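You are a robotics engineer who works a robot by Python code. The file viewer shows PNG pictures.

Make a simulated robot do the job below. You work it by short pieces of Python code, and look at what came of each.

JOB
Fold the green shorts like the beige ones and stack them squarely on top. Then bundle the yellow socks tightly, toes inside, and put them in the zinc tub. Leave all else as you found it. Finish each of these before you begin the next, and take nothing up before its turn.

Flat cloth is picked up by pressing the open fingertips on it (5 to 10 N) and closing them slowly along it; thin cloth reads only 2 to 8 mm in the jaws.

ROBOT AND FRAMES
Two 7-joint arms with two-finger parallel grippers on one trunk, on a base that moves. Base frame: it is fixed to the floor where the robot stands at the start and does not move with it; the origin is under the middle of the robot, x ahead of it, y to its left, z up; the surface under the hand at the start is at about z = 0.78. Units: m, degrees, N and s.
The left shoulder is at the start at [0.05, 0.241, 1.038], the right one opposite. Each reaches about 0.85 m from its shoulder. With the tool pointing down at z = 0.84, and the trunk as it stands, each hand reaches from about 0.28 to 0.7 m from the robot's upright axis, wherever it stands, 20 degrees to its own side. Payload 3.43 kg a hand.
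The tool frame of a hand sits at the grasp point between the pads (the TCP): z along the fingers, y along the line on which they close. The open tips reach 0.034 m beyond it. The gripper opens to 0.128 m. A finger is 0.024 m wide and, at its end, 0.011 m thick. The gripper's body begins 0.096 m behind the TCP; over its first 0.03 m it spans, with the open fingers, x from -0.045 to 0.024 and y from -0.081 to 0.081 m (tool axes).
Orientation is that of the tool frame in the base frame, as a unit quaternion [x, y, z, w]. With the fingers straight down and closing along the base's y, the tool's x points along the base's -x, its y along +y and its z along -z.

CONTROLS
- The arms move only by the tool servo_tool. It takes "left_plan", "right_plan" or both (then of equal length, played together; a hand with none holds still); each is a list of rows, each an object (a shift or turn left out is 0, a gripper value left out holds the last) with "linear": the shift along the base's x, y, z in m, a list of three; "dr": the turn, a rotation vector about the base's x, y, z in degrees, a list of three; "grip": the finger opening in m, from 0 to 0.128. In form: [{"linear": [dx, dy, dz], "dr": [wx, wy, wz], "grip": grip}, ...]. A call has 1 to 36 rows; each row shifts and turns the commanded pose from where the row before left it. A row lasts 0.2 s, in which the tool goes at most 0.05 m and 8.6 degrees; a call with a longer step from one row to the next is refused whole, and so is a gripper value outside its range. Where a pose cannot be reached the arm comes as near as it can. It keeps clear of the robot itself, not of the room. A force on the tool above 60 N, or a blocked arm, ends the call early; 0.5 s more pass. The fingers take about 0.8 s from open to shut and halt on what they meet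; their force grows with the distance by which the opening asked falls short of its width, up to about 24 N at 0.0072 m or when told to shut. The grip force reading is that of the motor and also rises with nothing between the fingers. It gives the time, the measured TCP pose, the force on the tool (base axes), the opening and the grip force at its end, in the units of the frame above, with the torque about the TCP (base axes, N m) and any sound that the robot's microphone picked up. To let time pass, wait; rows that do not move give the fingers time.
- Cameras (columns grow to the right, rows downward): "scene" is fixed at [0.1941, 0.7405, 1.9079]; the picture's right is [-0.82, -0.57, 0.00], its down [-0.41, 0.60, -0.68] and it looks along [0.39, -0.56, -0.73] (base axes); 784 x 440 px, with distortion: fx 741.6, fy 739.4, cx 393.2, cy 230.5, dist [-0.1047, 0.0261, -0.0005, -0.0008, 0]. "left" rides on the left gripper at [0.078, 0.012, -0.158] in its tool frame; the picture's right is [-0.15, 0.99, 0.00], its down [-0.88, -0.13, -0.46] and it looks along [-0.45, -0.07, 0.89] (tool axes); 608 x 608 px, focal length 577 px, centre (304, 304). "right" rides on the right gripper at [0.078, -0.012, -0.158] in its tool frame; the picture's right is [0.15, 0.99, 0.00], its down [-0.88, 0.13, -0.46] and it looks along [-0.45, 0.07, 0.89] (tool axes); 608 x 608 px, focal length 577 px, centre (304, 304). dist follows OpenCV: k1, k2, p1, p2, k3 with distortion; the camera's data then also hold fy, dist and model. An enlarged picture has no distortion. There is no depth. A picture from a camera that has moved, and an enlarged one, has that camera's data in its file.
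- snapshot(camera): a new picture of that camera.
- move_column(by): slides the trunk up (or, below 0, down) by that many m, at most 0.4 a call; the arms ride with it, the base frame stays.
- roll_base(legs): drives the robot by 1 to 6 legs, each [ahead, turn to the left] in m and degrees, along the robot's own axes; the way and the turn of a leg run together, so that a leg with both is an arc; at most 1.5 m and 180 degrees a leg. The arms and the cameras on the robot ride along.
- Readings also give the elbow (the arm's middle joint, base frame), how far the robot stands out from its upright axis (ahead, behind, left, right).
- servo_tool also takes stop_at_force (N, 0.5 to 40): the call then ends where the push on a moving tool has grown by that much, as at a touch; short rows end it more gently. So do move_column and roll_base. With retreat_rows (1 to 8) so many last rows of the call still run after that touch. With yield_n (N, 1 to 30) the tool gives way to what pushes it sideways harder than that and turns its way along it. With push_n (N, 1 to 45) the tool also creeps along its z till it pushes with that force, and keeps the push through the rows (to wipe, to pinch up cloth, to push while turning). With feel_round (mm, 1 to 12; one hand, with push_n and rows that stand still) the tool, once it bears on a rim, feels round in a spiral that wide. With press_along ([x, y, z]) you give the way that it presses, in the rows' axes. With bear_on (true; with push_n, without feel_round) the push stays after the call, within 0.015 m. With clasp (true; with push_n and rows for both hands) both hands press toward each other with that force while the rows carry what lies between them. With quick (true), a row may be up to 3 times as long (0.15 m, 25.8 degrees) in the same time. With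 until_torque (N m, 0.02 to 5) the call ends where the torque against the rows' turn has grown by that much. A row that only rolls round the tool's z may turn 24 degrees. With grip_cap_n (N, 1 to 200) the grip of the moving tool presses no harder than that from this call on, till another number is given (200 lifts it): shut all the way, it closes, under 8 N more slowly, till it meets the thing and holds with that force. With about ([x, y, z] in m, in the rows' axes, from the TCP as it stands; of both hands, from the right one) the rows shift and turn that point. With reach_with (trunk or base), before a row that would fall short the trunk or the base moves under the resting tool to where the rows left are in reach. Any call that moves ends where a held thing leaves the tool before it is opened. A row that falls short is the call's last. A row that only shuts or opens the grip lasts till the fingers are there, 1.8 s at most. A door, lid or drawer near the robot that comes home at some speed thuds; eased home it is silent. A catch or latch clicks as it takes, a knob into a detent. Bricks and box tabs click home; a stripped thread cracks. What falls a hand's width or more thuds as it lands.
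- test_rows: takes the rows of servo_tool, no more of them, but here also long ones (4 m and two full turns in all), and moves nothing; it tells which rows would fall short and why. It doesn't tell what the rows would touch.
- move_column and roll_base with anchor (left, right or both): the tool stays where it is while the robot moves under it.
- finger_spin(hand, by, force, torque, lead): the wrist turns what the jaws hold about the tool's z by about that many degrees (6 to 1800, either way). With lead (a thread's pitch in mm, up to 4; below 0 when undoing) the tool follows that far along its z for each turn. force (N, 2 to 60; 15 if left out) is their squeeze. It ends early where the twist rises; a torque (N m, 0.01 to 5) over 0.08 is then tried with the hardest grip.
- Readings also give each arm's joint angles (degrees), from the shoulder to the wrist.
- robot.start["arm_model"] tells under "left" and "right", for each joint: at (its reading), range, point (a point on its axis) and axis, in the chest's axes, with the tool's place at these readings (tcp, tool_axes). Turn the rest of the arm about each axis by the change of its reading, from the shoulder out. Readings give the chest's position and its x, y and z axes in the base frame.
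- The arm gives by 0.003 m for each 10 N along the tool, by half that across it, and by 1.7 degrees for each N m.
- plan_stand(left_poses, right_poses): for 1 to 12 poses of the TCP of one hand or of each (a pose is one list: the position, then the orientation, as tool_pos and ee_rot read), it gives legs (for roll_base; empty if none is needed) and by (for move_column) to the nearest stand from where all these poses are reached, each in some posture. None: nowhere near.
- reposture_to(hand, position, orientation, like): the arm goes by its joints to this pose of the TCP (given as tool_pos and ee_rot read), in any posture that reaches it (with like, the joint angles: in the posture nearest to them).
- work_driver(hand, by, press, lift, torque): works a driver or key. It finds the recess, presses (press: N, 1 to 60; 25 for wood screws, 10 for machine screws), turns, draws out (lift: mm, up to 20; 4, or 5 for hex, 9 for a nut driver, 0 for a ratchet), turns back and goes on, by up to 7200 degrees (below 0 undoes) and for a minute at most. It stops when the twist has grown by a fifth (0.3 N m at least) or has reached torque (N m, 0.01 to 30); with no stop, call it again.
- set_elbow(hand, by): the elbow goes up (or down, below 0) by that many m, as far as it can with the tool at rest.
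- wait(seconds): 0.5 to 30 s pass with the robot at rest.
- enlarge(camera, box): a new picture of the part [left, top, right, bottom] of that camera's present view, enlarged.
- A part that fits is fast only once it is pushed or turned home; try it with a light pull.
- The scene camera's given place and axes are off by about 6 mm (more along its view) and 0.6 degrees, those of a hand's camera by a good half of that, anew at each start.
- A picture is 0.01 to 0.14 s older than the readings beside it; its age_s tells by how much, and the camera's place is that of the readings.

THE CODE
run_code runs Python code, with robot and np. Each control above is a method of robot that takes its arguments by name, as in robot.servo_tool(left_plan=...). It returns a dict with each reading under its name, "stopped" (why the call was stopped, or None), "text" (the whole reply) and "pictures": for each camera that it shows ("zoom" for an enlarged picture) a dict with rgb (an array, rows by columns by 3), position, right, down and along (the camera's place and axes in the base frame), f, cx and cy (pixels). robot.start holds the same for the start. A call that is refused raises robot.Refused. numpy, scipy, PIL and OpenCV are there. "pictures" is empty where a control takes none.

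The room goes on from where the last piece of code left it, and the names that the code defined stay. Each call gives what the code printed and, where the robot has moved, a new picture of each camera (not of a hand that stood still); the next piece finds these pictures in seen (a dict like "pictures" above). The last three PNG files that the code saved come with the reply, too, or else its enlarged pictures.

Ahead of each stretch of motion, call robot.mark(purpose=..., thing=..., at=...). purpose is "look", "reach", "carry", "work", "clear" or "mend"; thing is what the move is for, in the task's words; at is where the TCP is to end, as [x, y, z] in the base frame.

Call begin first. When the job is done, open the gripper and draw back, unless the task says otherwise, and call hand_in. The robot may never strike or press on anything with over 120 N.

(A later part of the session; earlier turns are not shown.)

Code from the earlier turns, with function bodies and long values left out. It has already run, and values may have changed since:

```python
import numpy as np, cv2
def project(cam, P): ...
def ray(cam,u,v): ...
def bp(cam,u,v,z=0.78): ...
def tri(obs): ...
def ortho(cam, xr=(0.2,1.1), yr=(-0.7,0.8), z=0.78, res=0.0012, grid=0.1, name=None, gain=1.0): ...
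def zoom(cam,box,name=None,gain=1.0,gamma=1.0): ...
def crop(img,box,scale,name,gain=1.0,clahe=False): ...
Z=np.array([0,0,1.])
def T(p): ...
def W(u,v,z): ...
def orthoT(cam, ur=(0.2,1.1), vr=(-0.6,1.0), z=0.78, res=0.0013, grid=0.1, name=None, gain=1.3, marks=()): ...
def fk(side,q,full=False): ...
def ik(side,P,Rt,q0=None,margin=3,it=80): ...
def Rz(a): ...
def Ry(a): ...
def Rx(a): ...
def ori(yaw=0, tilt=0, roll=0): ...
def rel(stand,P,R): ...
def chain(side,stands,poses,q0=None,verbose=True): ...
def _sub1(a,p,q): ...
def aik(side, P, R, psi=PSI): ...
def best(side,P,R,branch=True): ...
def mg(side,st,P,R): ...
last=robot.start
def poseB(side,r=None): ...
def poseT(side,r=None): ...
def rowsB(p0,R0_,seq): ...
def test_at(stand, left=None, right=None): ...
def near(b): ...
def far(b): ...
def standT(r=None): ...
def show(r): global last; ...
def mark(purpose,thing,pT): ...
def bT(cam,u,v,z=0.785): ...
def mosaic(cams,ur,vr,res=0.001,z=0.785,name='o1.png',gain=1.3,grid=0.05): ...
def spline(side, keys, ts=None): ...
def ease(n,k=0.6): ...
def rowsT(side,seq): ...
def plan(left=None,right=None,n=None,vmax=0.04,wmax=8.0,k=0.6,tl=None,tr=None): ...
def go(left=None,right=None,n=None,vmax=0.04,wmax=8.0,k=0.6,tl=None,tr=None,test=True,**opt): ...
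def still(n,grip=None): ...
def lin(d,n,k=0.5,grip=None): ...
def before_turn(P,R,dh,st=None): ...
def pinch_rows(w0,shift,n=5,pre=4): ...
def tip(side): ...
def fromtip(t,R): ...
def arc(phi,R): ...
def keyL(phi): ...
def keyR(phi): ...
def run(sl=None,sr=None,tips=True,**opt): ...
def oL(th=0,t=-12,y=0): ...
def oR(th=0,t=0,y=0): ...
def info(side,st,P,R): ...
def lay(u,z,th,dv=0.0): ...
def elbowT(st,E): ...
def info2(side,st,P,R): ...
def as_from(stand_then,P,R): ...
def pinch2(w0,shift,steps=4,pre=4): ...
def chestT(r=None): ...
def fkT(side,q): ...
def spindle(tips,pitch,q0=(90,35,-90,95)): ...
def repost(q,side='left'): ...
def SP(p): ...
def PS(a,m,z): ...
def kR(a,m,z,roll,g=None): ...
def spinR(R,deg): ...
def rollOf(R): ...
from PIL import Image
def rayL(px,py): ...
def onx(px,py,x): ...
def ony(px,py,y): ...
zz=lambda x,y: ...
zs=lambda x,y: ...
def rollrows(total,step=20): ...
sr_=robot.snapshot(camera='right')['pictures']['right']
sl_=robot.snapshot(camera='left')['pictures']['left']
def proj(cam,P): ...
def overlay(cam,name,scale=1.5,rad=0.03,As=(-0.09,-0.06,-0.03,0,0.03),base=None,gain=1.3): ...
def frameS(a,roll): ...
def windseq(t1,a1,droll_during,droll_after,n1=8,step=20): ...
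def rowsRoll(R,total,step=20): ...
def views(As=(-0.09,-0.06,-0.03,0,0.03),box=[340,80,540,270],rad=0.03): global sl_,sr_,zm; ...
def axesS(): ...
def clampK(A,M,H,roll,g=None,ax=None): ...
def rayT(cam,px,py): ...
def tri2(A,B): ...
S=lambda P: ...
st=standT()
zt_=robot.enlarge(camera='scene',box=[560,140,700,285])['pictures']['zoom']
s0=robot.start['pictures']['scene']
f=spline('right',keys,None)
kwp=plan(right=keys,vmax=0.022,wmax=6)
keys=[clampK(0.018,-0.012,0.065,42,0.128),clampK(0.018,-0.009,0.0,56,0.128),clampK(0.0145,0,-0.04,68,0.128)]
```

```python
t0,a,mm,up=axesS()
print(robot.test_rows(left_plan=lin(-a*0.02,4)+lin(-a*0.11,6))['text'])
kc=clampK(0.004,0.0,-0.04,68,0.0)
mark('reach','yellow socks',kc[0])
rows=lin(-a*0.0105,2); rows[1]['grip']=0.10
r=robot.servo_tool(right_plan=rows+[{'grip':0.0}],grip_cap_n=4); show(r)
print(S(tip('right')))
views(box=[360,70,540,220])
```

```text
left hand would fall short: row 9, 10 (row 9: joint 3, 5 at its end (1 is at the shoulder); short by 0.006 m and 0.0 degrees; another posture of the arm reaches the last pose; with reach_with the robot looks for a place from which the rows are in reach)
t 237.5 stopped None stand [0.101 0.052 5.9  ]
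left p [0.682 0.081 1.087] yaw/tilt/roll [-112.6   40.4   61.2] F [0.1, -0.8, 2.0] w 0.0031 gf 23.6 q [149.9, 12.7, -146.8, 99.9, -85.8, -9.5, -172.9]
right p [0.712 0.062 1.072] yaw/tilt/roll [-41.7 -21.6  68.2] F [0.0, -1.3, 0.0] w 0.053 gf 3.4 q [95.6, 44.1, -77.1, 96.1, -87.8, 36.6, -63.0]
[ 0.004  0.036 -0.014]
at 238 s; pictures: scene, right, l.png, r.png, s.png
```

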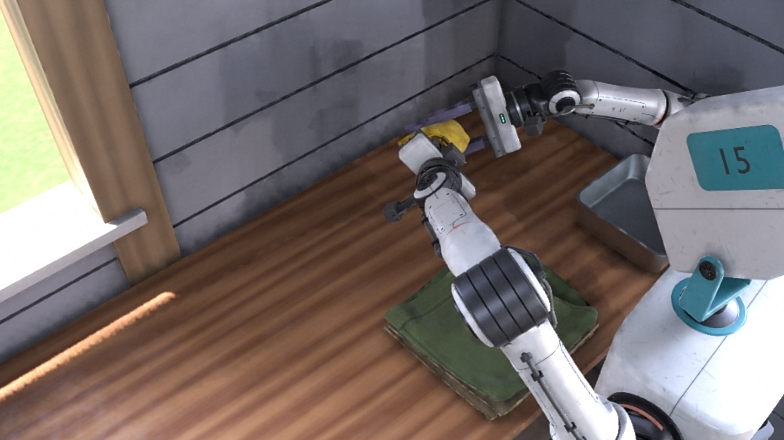

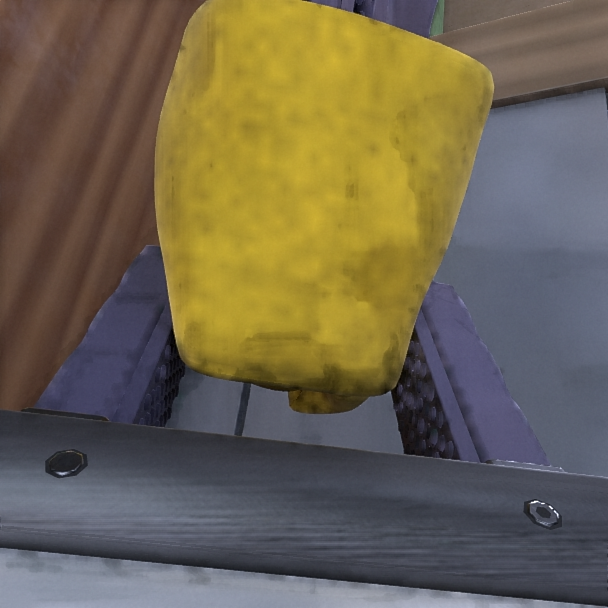

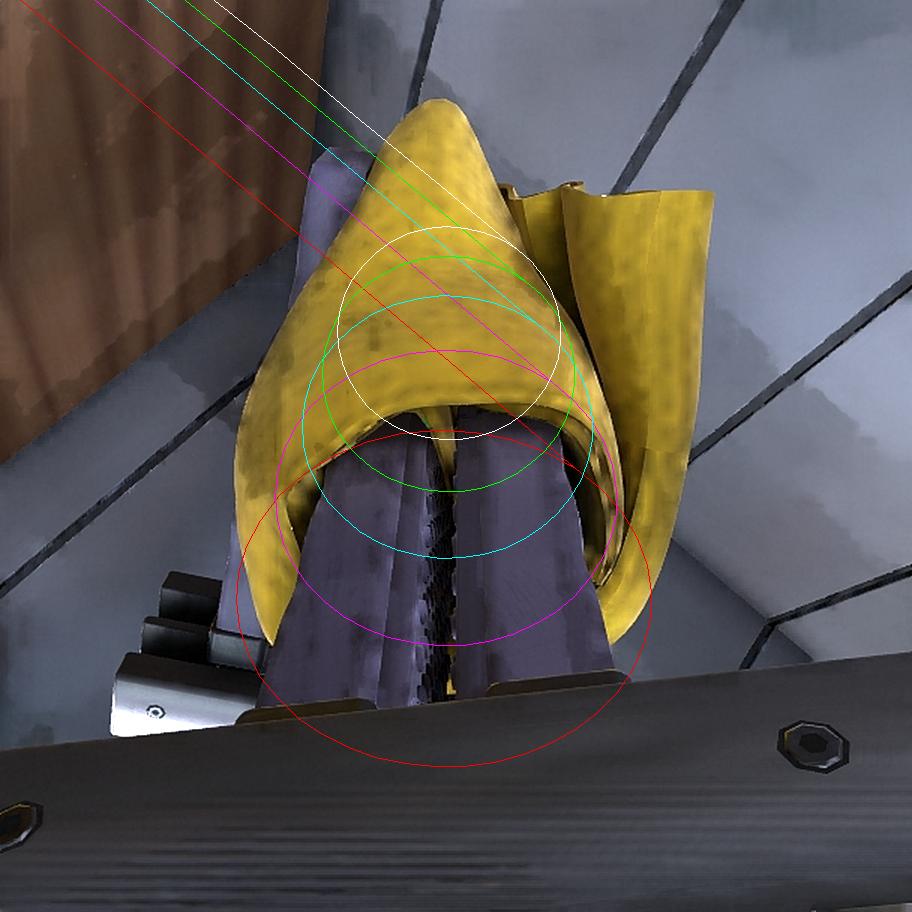

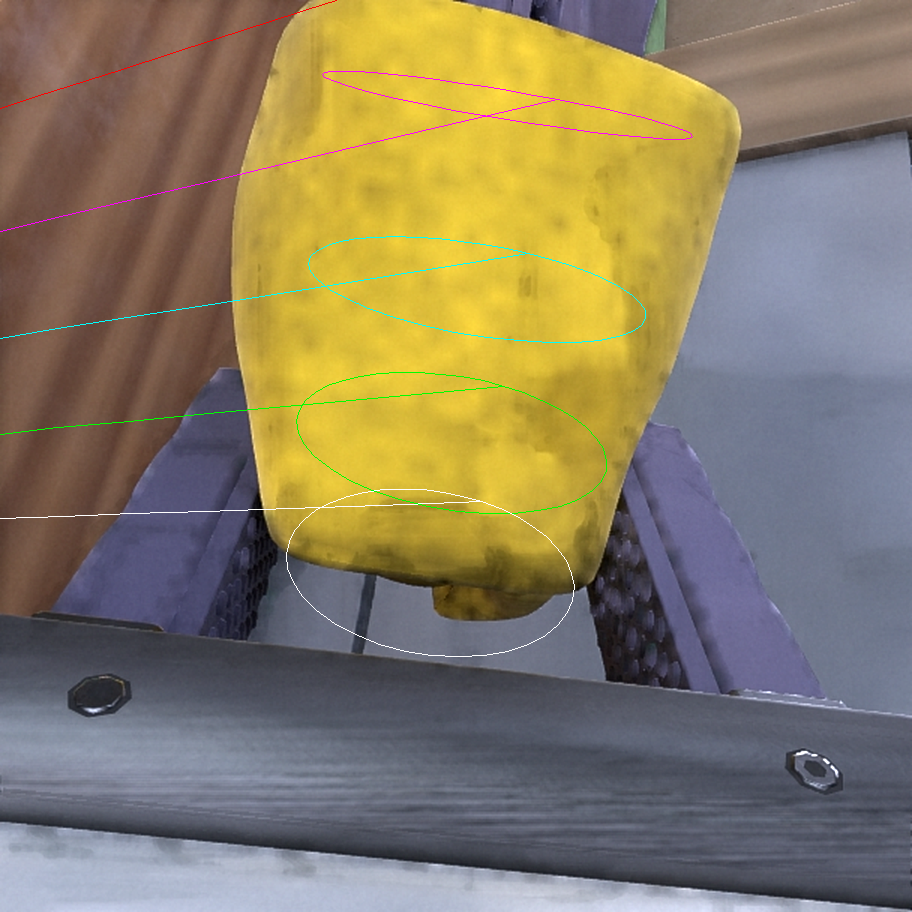

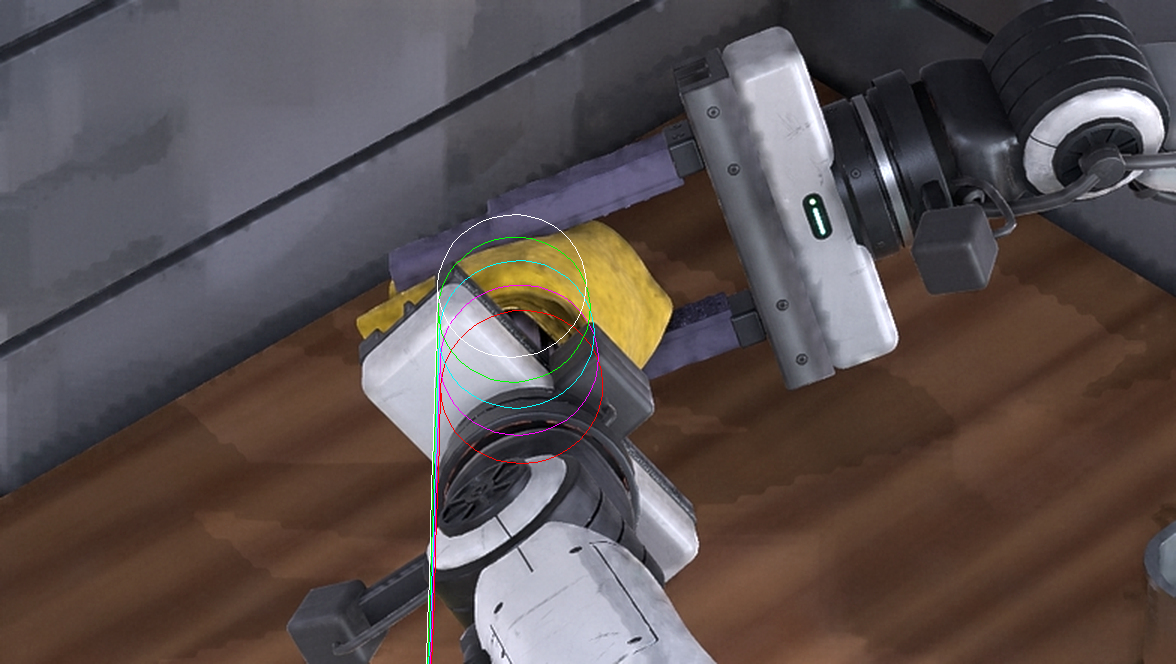

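```python
pL,RL=poseT('left')
mark('clear','yellow socks',pL-a*0.02)
r=robot.servo_tool(left_plan=[{'grip':0.009}]+lin(-a*0.018,5)+still(2)); show(r)
views(box=[360,70,540,220])
```

```text
t 240.6 stopped None stand [0.101 0.052 5.9  ]
left p [0.67  0.093 1.094] yaw/tilt/roll [-112.6   40.2   61.2] F [0.4, 0.9, 2.7] w 0.007 gf 0.0 q [150.1, 18.3, -143.6, 102.8, -90.9, -5.5, -171.5]
right p [0.712 0.062 1.072] yaw/tilt/roll [-42.1 -21.6  68.1] F [0.5, -2.2, -1.0] w 0.0413 gf 2.4 q [95.6, 44.1, -77.2, 96.3, -88.2, 36.5, -62.6]
at 241 s; pictures: scene, right, left, l.png, r.png, s.png
```

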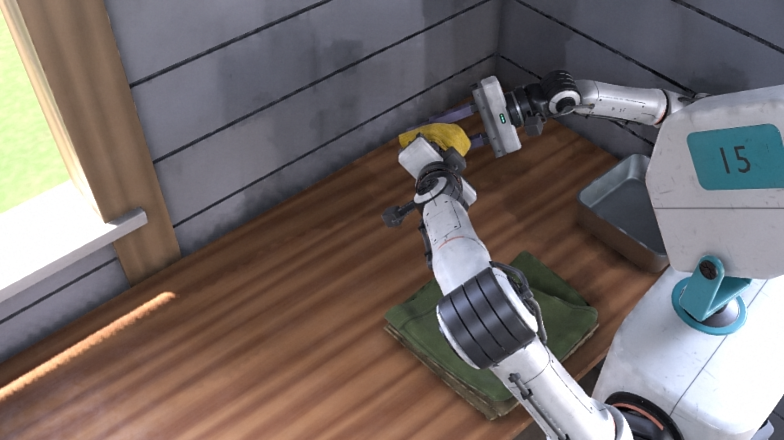

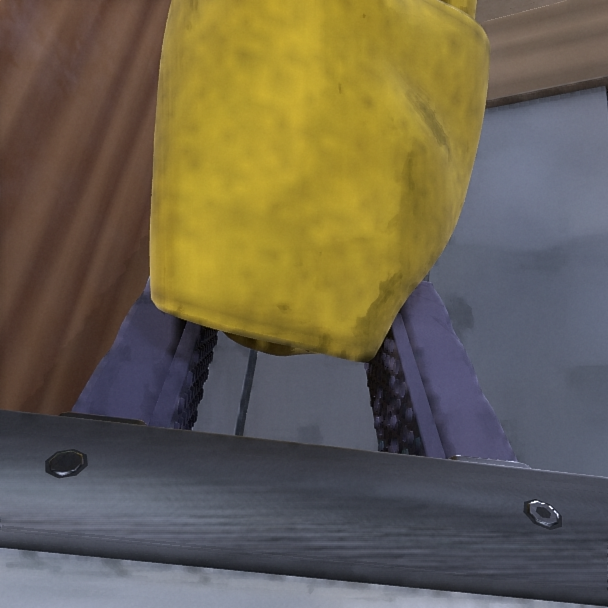

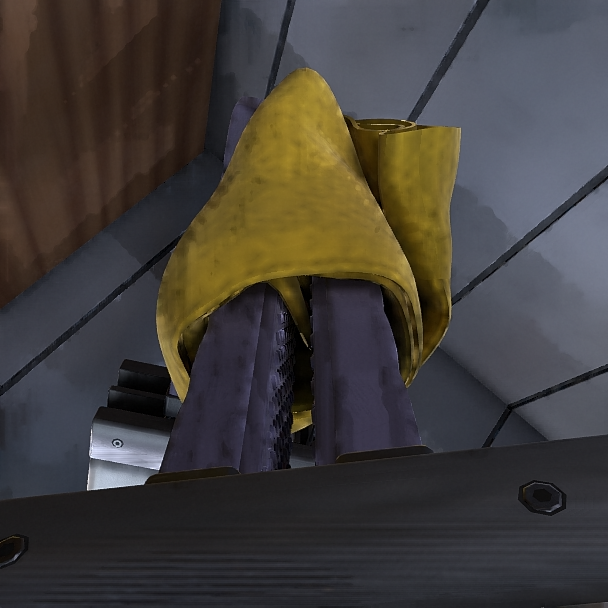

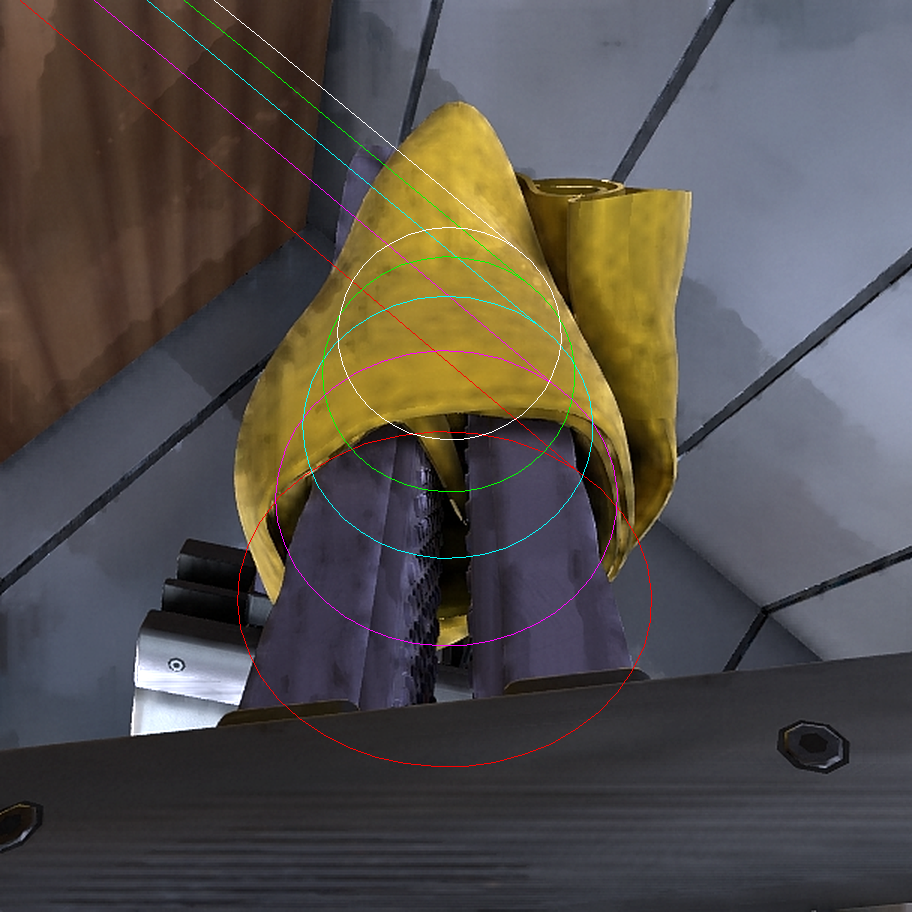

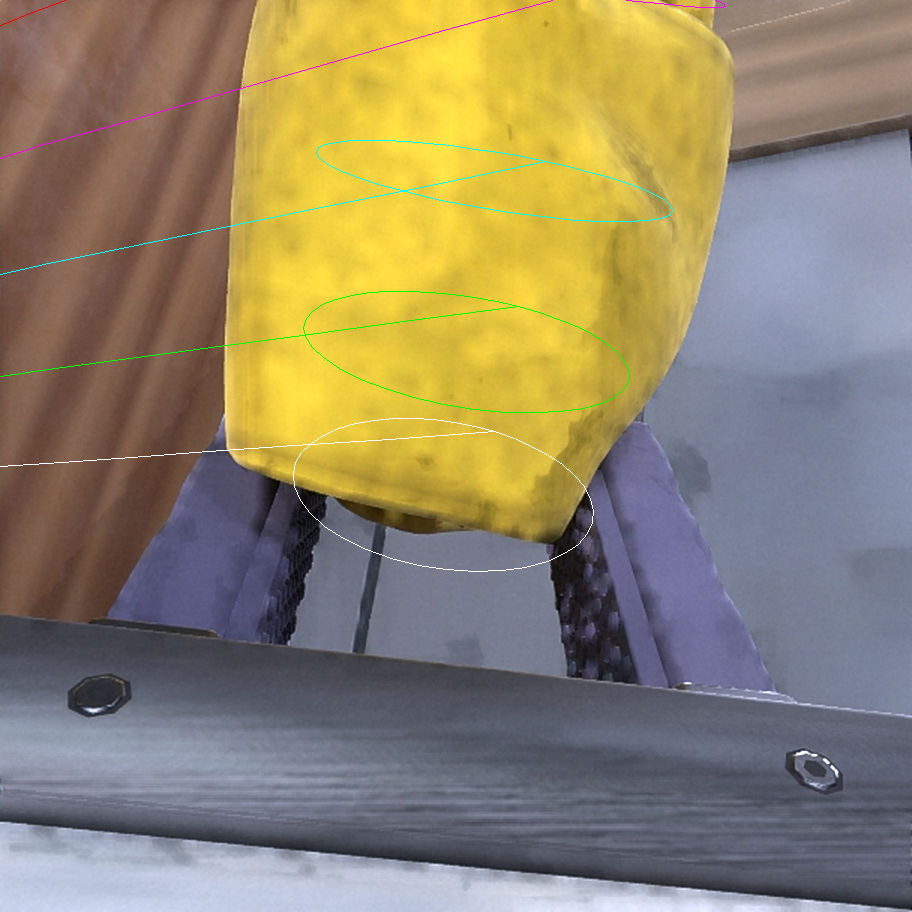

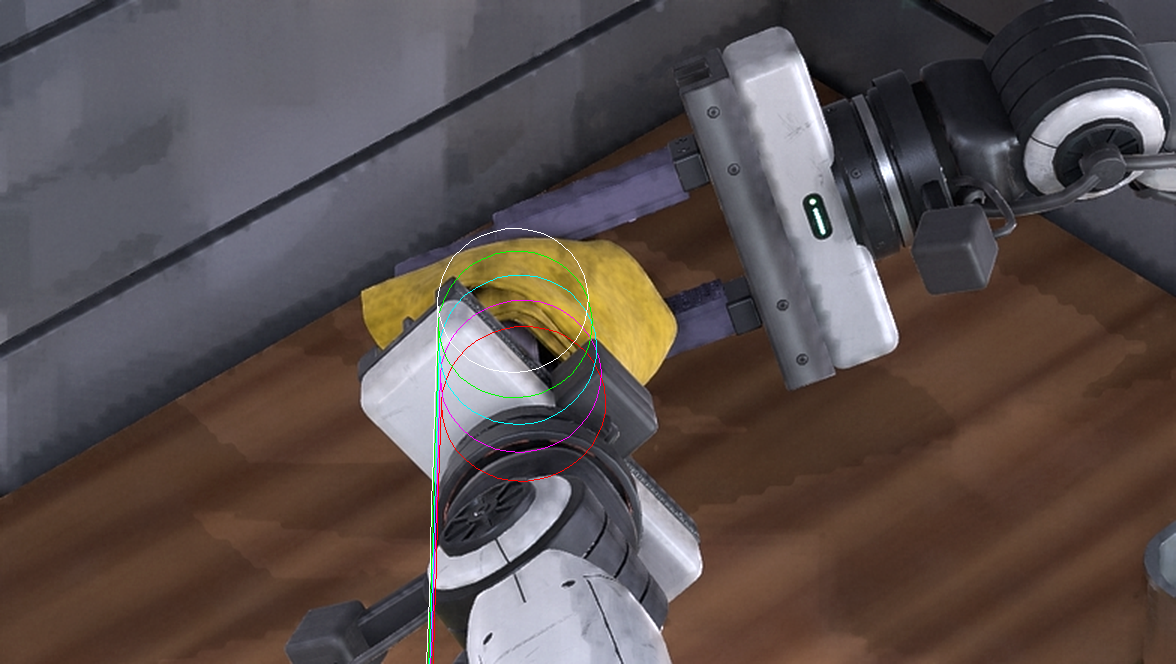

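```python
t0,a,mm,up=axesS()
print('right tips',S(tip('right')))
for pr in ((232,455),(300,482),(400,508),(555,540),(420,532),(735,60),(650,5)):
    o,d=rayT(sr_,pr[0]/1.5,pr[1]/1.5); out=[]
    for rr in (0.03,0.045,0.06):
        oo=np.array([(o-t0)@mm,(o-t0)@up]); dd=np.array([d@mm,d@up]); b=oo@dd/(dd@dd); disc=b*b-(oo@oo-rr*rr)/(dd@dd)
        s=-b-np.sqrt(max(disc,0)); out.append(S(o+s*d))
    print(pr,*out)
for pl in ((455,102),(690,190),(570,198),(530,180),(470,412)):
    o,d=rayT(sl_,pl[0]/1.5,pl[1]/1.5); print(pl,*[S(o+d*((t0+A*a-o)@a)/(d@a)) for A in (-0.06,0.0,0.02,0.035)])
zoom('scene',[385,100,505,190],'s.png',gain=1.3)
zoom('left',[130,40,490,460],'l.png',gain=1.8)
```

```text
right tips [ 0.022  0.036 -0.014]
(232, 455) [ 0.023 -0.023 -0.034] [ 0.014 -0.038 -0.025] [ 0.    -0.059 -0.01 ]
(300, 482) [ 0.025 -0.022 -0.021] [ 0.01  -0.044 -0.008] [-0.    -0.06   0.001]
(400, 508) [ 0.018 -0.03   0.003] [ 0.009 -0.044  0.008] [-0.    -0.058  0.014]
(555, 540) [ 0.024 -0.014  0.026] [ 0.012 -0.034  0.03 ] [ 0.002 -0.051  0.032]
(420, 532) [ 0.021 -0.029  0.007] [ 0.012 -0.043  0.012] [ 0.003 -0.058  0.017]
(735, 60) [-0.055  0.003  0.033] [-0.055 -0.027  0.036] [-0.055 -0.046  0.038]
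(650, 5) [-0.06  -0.019  0.023] [-0.059 -0.036  0.026] [-0.058 -0.052  0.029]
(455, 102) [-0.06   0.055 -0.038] [ 0.     0.051 -0.035] [ 0.02   0.05  -0.034] [ 0.035  0.049 -0.033]
(690, 190) [-0.06   0.066 -0.002] [-0.     0.066  0.017] [0.02  0.067 0.023] [0.035 0.067 0.028]
(570, 198) [-0.06   0.054 -0.016] [-0.     0.05  -0.003] [0.02  0.048 0.001] [0.035 0.047 0.004]
(530, 180) [-0.06   0.053 -0.022] [-0.     0.048 -0.012] [ 0.02   0.046 -0.009] [ 0.035  0.045 -0.007]
(470, 412) [-0.06   0.017 -0.007] [ 0.    -0.004  0.009] [ 0.02  -0.011  0.015] [ 0.035 -0.017  0.019]
at 241 s; pictures: s.png, l.png
```

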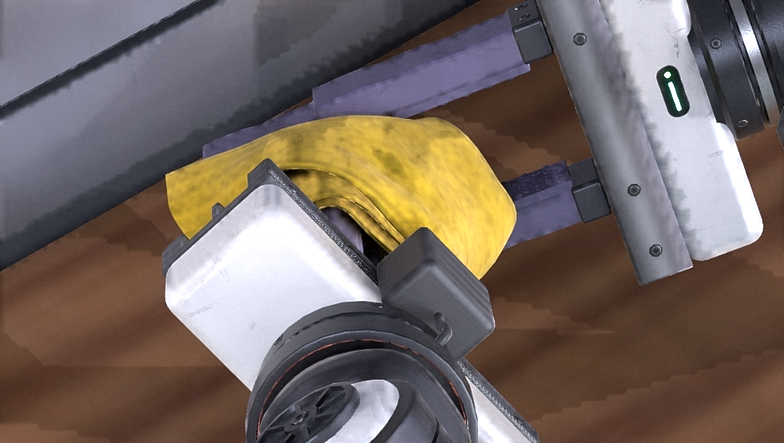

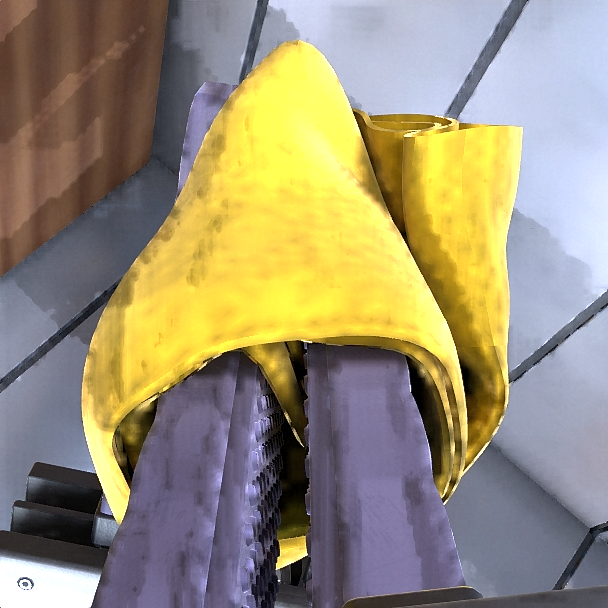

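```python
mark('mend','yellow socks',poseT('right')[0]-a*0.009)
r=robot.servo_tool(right_plan=[{'grip':0.062}]+lin(-a*0.009,2)+[{'grip':0.0}],grip_cap_n=200); show(r)
print(S(tip('right')))
views(box=[360,70,540,220])
```

```text
t 248.3 stopped None stand [0.101 0.052 5.9  ]
left p [0.669 0.093 1.094] yaw/tilt/roll [-112.6   40.    61.1] F [0.1, 1.1, 2.3] w 0.0036 gf 0.1 q [150.1, 18.2, -143.7, 102.9, -91.2, -5.5, -171.3]
right p [0.706 0.068 1.075] yaw/tilt/roll [-41.9 -21.6  68. ] F [1.0, -2.5, -0.7] w 0.0444 gf 24.2 q [96.3, 43.8, -77.4, 97.4, -89.6, 36.8, -60.2]
[ 0.013  0.035 -0.014]
at 248 s; pictures: scene, right, left, l.png, r.png, s.png
```

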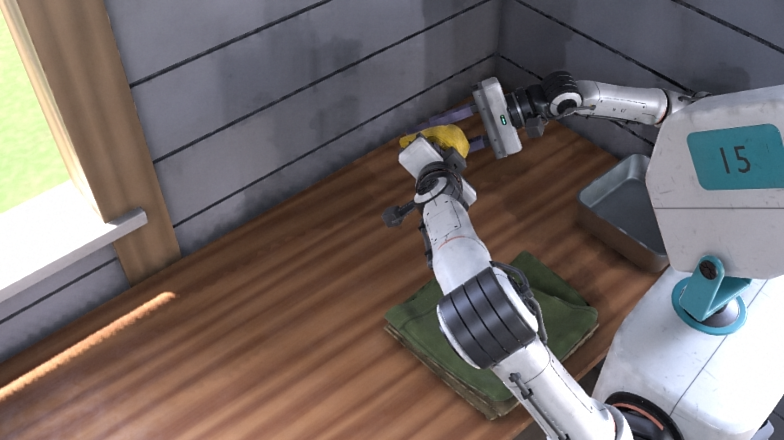

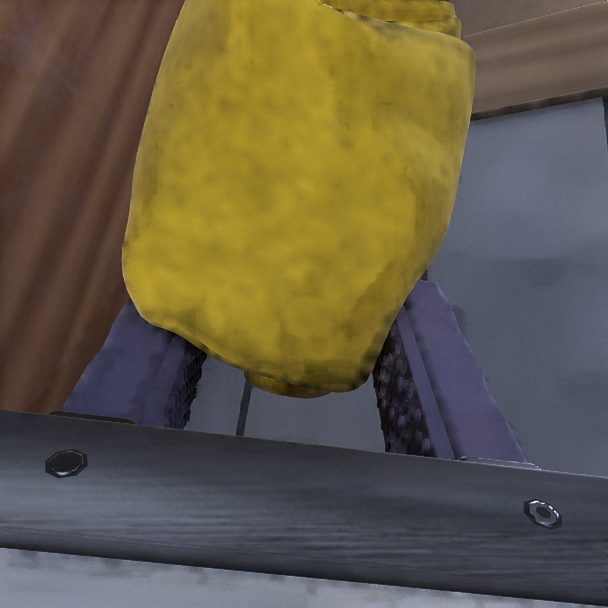

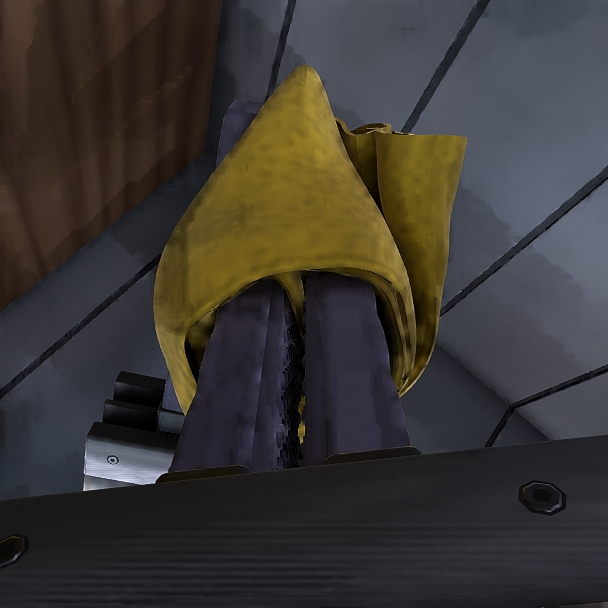

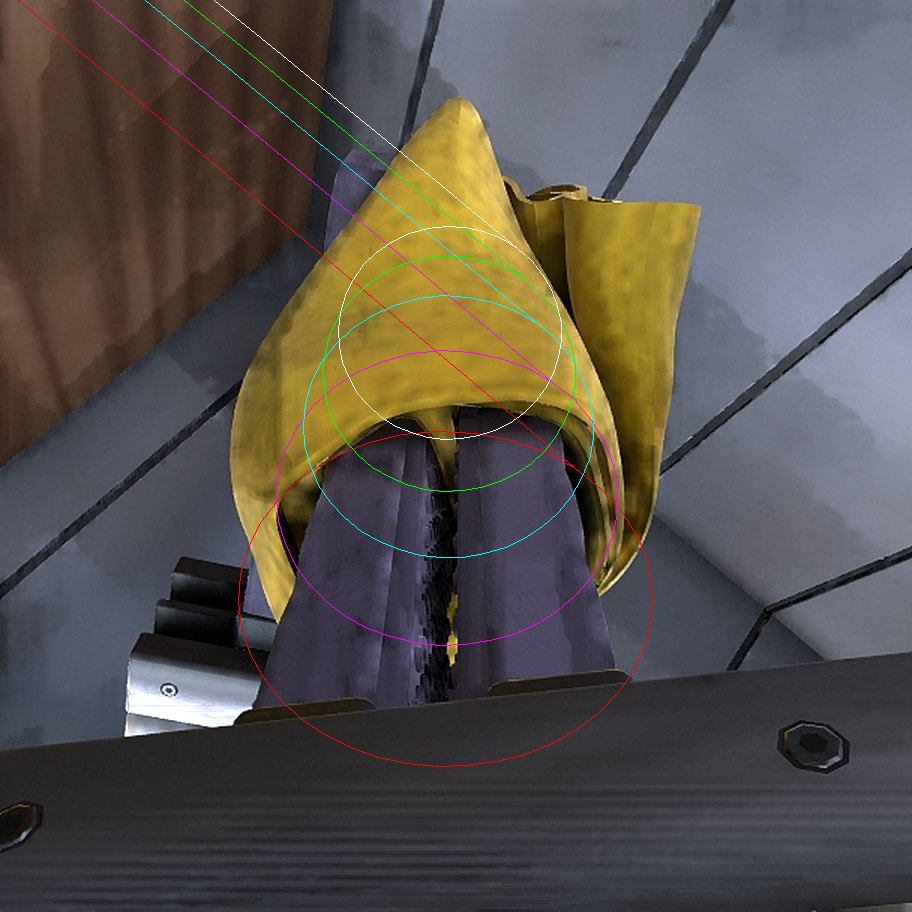

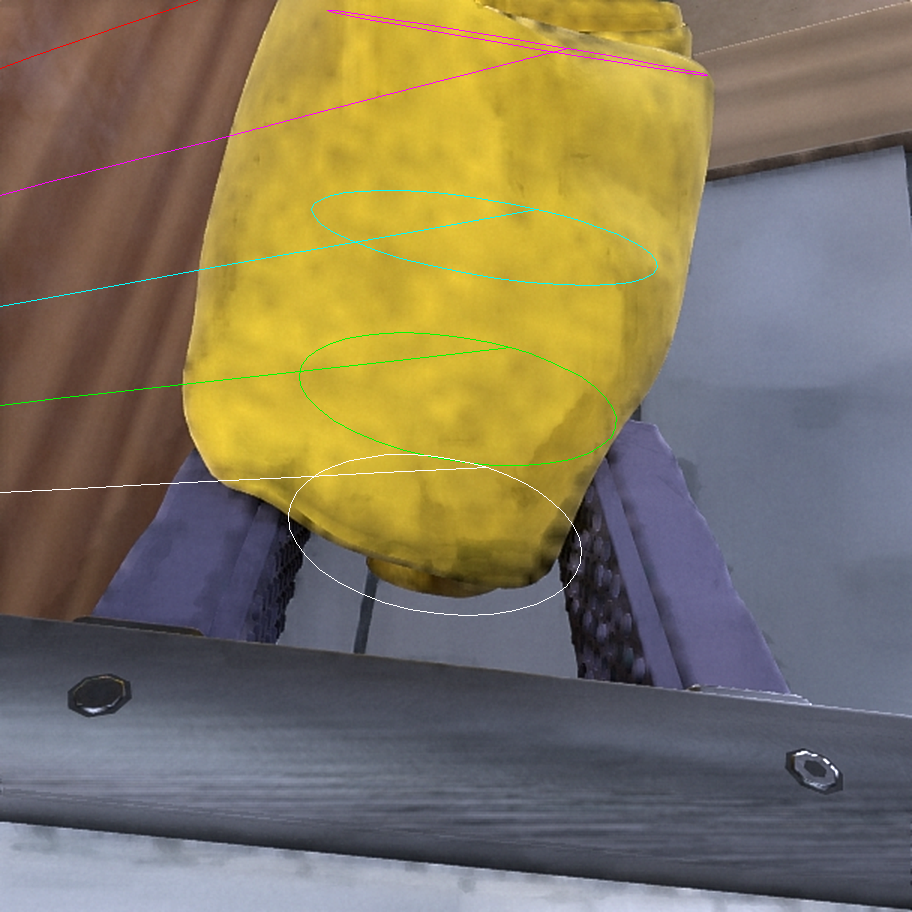

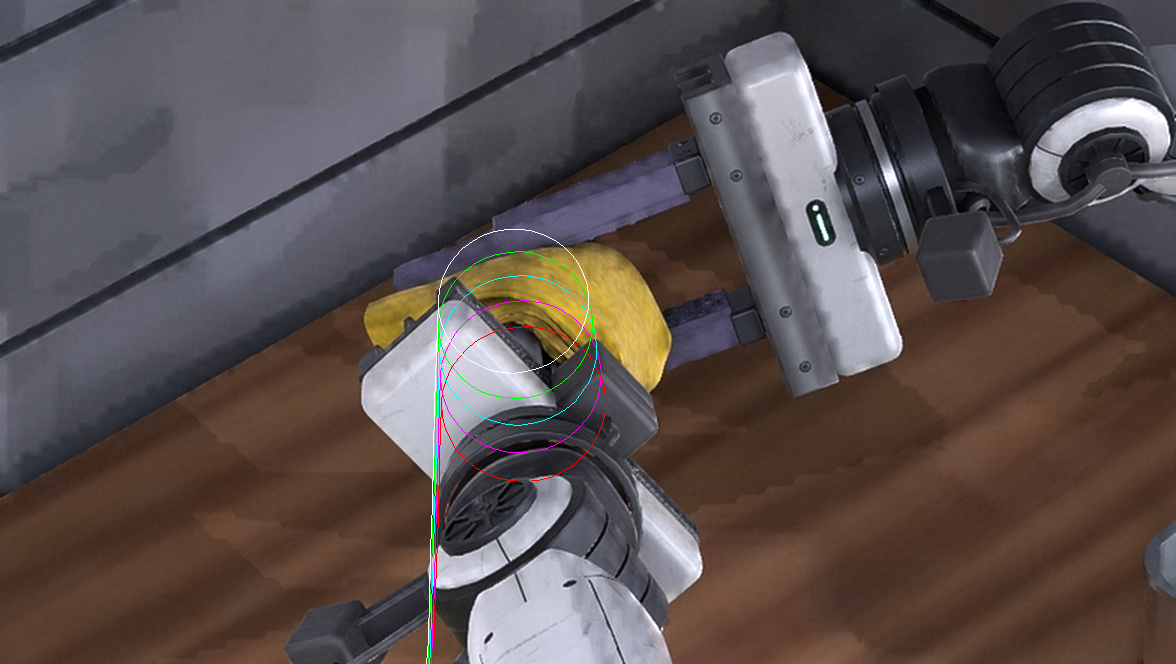

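```python
mark('clear','yellow socks',poseT('left')[0]-a*0.012)
r=robot.servo_tool(left_plan=lin(-a*0.012,5)+still(2),stop_at_force=30); show(r)
views(box=[360,70,540,220])
```

```text
t 250.5 stopped None stand [0.101 0.052 5.9  ]
left p [0.661 0.1   1.099] yaw/tilt/roll [-112.6   40.3   61. ] F [-0.6, 1.1, 2.8] w 0.0074 gf 0.0 q [150.8, 21.2, -142.3, 104.5, -105.1, -3.6, -158.8]
right p [0.705 0.068 1.075] yaw/tilt/roll [-42.1 -21.7  68.3] F [0.7, -3.3, -1.0] w 0.0082 gf 4.3 q [96.4, 44.0, -77.4, 97.6, -90.0, 36.6, -59.7]
at 251 s; pictures: scene, right, left, l.png, r.png, s.png
```

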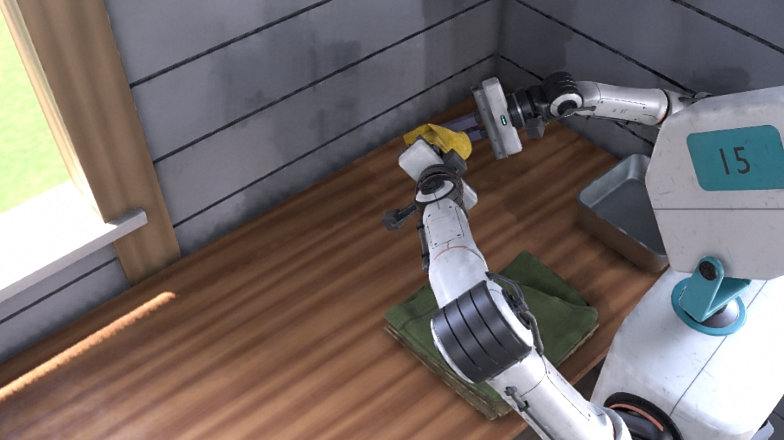

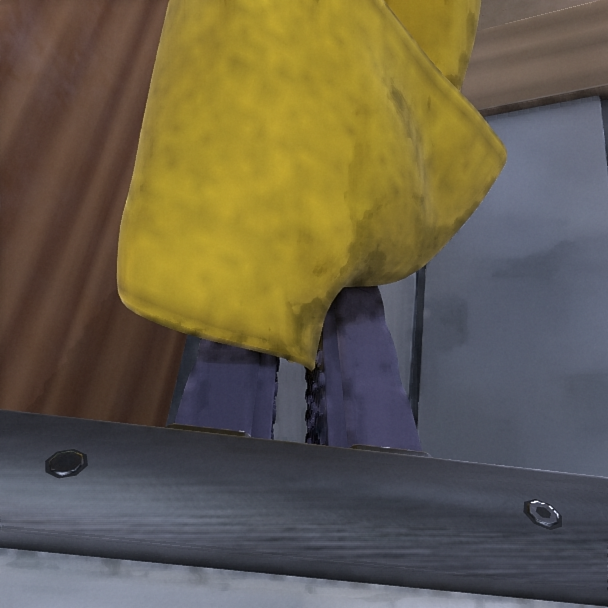

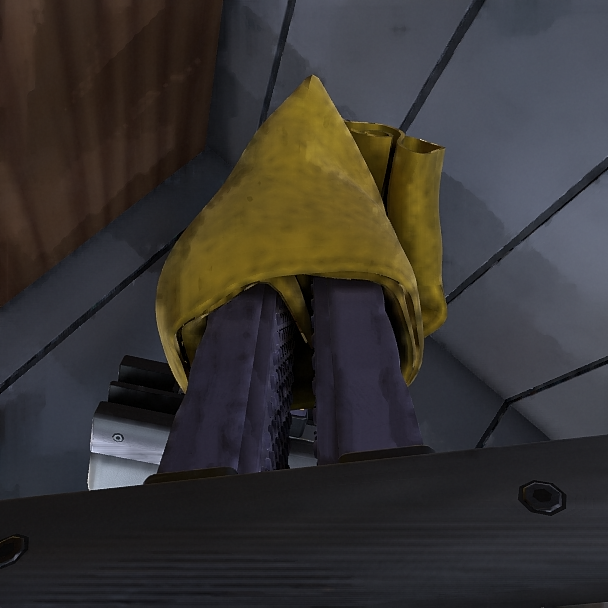

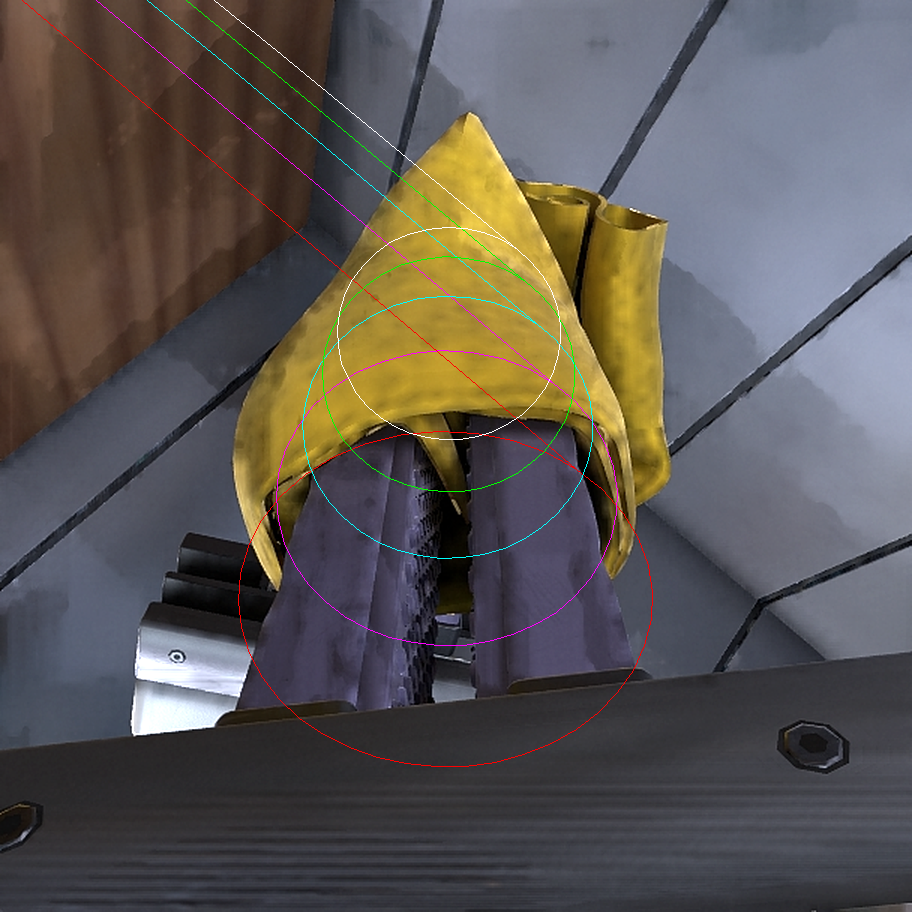

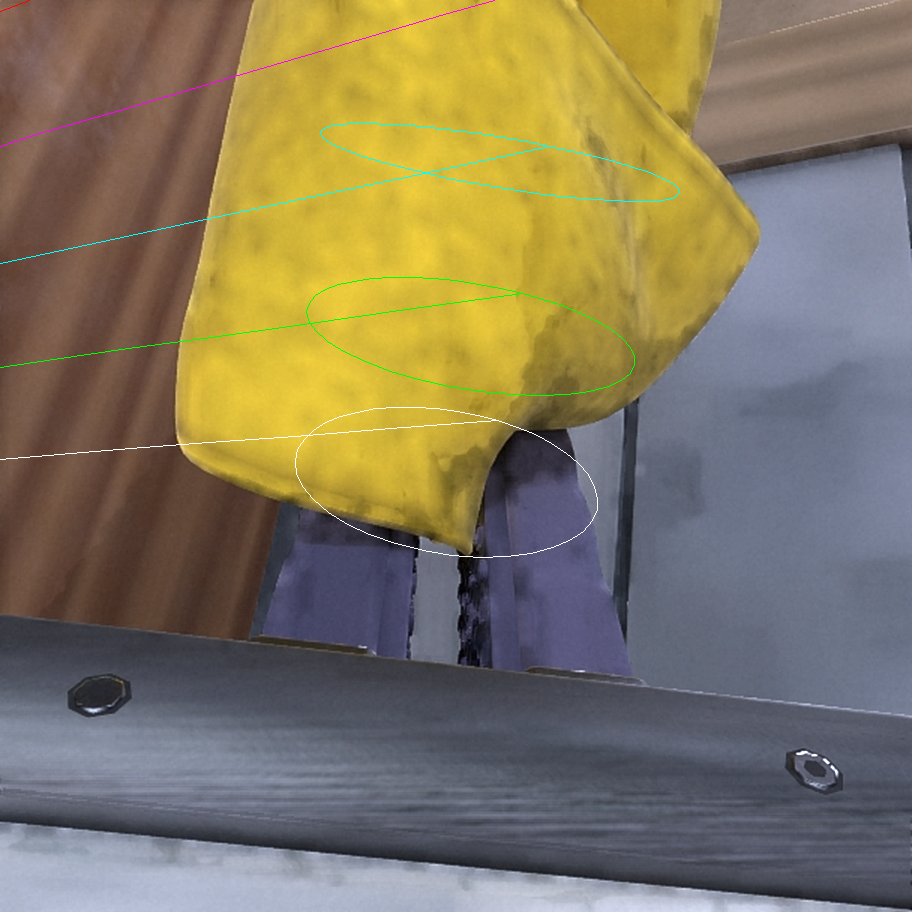

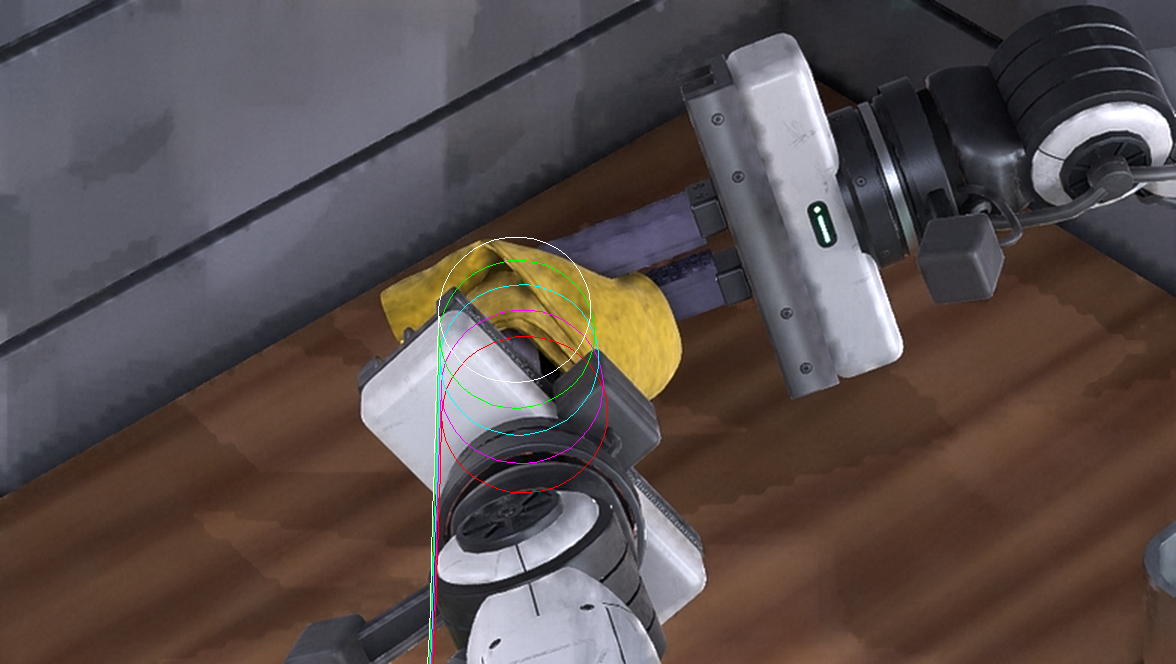

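```python
r=robot.wait(seconds=0.5); show(r)
zoom('right',[100,60,520,450],'r.png',gain=1.5)
zoom('scene',[385,100,505,190],'s.png',gain=1.3)
zoom('left',[130,40,490,460],'l.png',gain=1.8)
```

```text
t 251.1 stopped None stand [0.101 0.052 5.9  ]
left p [0.661 0.1   1.099] yaw/tilt/roll [-112.6   40.4   61.2] F [-0.6, 0.8, 2.6] w 0.0074 gf 0.1 q [150.8, 21.2, -142.3, 104.5, -105.1, -3.6, -158.8]
right p [0.706 0.067 1.075] yaw/tilt/roll [-41.9 -21.7  68.4] F [0.6, -3.4, -0.3] w 0.0082 gf 4.4 q [96.3, 44.0, -77.3, 97.5, -89.8, 36.5, -59.9]
at 251 s; pictures: scene, r.png, s.png, l.png
```

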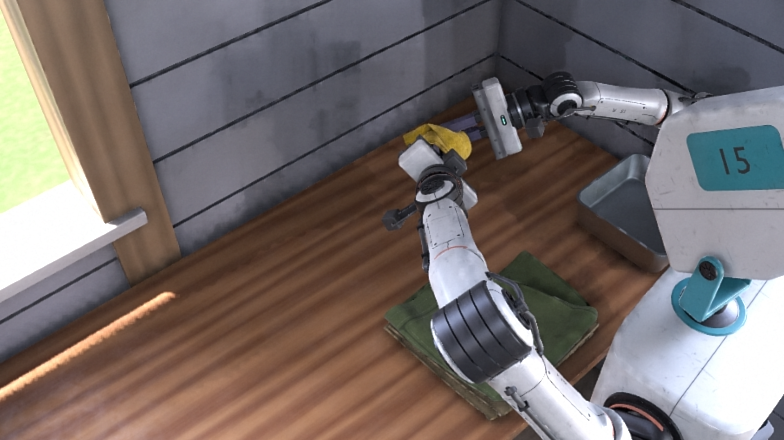

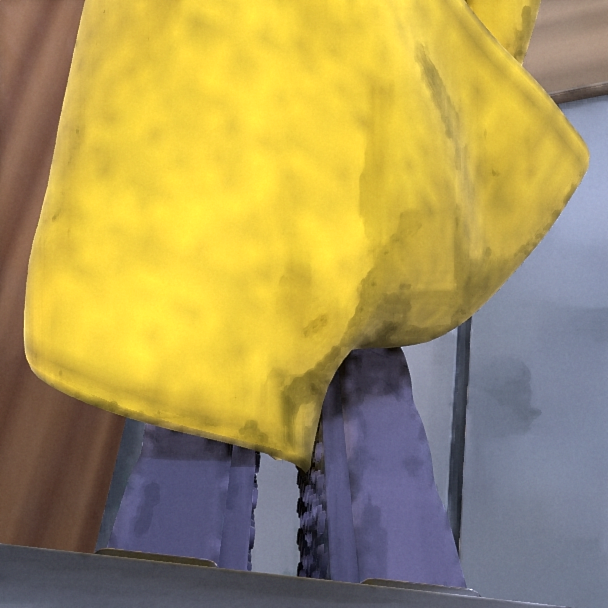

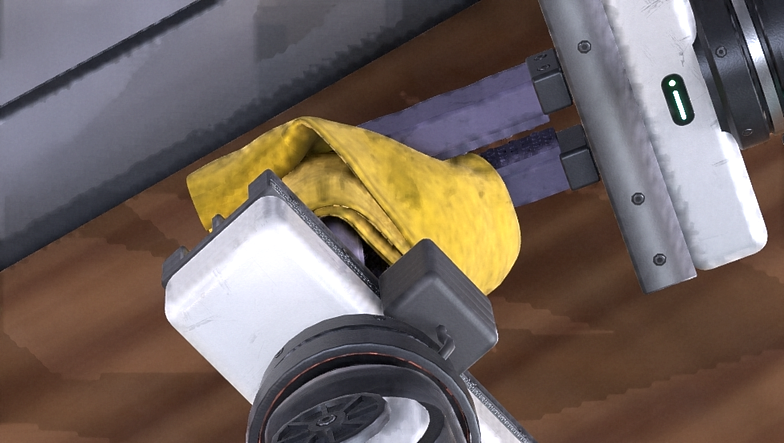

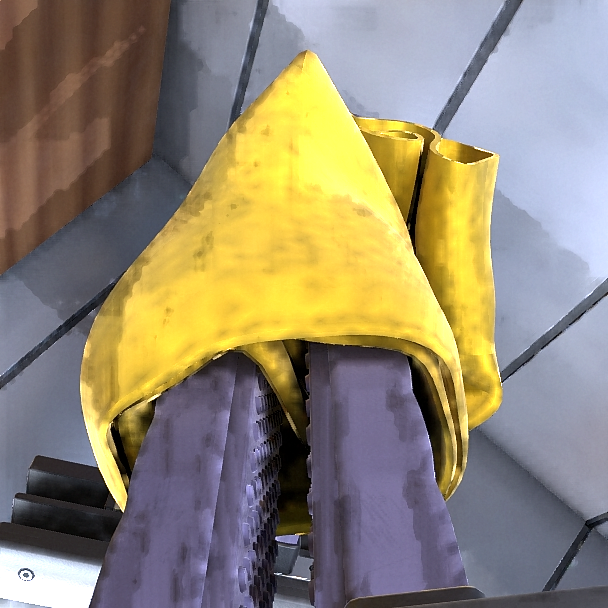

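```python
t0,a,mm,up=axesS(); pL,RL=poseT('left'); roll0=rollOf(RL); print(t0,a,roll0)
# outer faces of the left fingers, from the left picture (top face at x=0.012)
for px in ((382,280),(395,340),(410,405),(421,445),(222,310),(195,385),(160,473)): print(px,np.round(onx(*px,0.012),4))
def axOf(t,av):
    av=av/np.linalg.norm(av); m_=np.cross(Z,av); m_/=np.linalg.norm(m_); return t,av,m_,np.cross(av,m_)
for t1,pt,yw in ((t0+np.array([0,0.0,0.0]),5,-44),(t0+np.array([0,0.0,0.02]),5,-48),(t0+np.array([0.01,0.01,0.02]),5,-50)):
    a1=np.array([np.cos(np.radians(pt))*np.cos(np.radians(yw)),np.cos(np.radians(pt))*np.sin(np.radians(yw)),np.sin(np.radians(pt))])
    ax1=axOf(t1,a1); R1=frameS(a1,roll0); print('left',info2('left',st,t1-0.034*a1,R1))
    for A,rl in ((-0.092,46),(-0.052,46),(0.025,46),(0.025,60)):
        k=clampK(A,0,-0.045,rl,ax=ax1); print('  ',A,rl,info2('right',st,k[0],k[1]))
```

```text
[0.685 0.079 1.087] [ 0.689 -0.625 -0.367] -134.12046440870935
(382, 280) [ 0.012  0.022 -0.02 ]
(395, 340) [ 0.012  0.022 -0.051]
(410, 405) [ 0.012  0.021 -0.073]
(421, 445) [ 0.012  0.021 -0.084]
(222, 310) [ 0.012 -0.02  -0.025]
(195, 385) [ 0.012 -0.021 -0.058]
(160, 473) [ 0.012 -0.023 -0.084]
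left (27, array([ 117.,   36., -120.,  106.,  136.,   25.,  -72.]), array([0.33, 0.5 , 1.15]), np.float64(0.038))
   -0.092 46 (41, array([121.,  19., -91.,  89., -90.,  62., -54.]), array([ 0.44, -0.26,  1.19]), np.float64(-0.256))
   -0.052 46 (45, array([118.,  22., -89.,  87., -90.,  63., -61.]), array([ 0.44, -0.27,  1.17]), np.float64(-0.274))
   0.025 46 (49, array([116.,  27., -89.,  78., -85.,  63., -76.]), array([ 0.44, -0.3 ,  1.16]), np.float64(-0.296))
   0.025 60 (53, array([  97.,   32.,  -68.,   90., -107.,   60.,  -71.]), array([ 0.45, -0.32,  1.07]), np.float64(-0.334))
left (39, array([  57.,   22.,  -34.,  103., -118.,   37.,  132.]), array([0.35, 0.44, 0.88]), np.float64(0.05))
   -0.092 46 (38, array([122.,  16., -89.,  86., -91.,  67., -52.]), array([ 0.44, -0.24,  1.2 ]), np.float64(-0.241))
   -0.052 46 (42, array([120.,  20., -88.,  84., -91.,  67., -58.]), array([ 0.44, -0.26,  1.18]), np.float64(-0.261))
   0.025 46 (48, array([118.,  25., -88.,  77., -87.,  66., -71.]), array([ 0.44, -0.29,  1.17]), np.float64(-0.289))
   0.025 60 (54, array([ 103.,   32.,  -73.,   90., -107.,   61.,  -65.]), array([ 0.45, -0.32,  1.1 ]), np.float64(-0.328))
left (45, array([  58.,   23.,  -33.,   99., -108.,   37.,  123.]), array([0.35, 0.44, 0.89]), np.float64(0.065))
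   -0.092 46 (35, array([121.,  13., -89.,  81., -93.,  67., -51.]), array([ 0.44, -0.22,  1.19]), np.float64(-0.223))
   -0.052 46 (39, array([122.,  17., -92.,  80., -89.,  65., -57.]), array([ 0.44, -0.24,  1.2 ]), np.float64(-0.244))
   0.025 46 (45, array([117.,  23., -88.,  74., -89.,  67., -70.]), array([ 0.44, -0.27,  1.17]), np.float64(-0.275))
   0.025 60 (53, array([ 115.,   31.,  -89.,   87., -101.,   52.,  -60.]), array([ 0.43, -0.31,  1.15]), np.float64(-0.314))
at 251 s; pictures: none, as the robot has not moved
```

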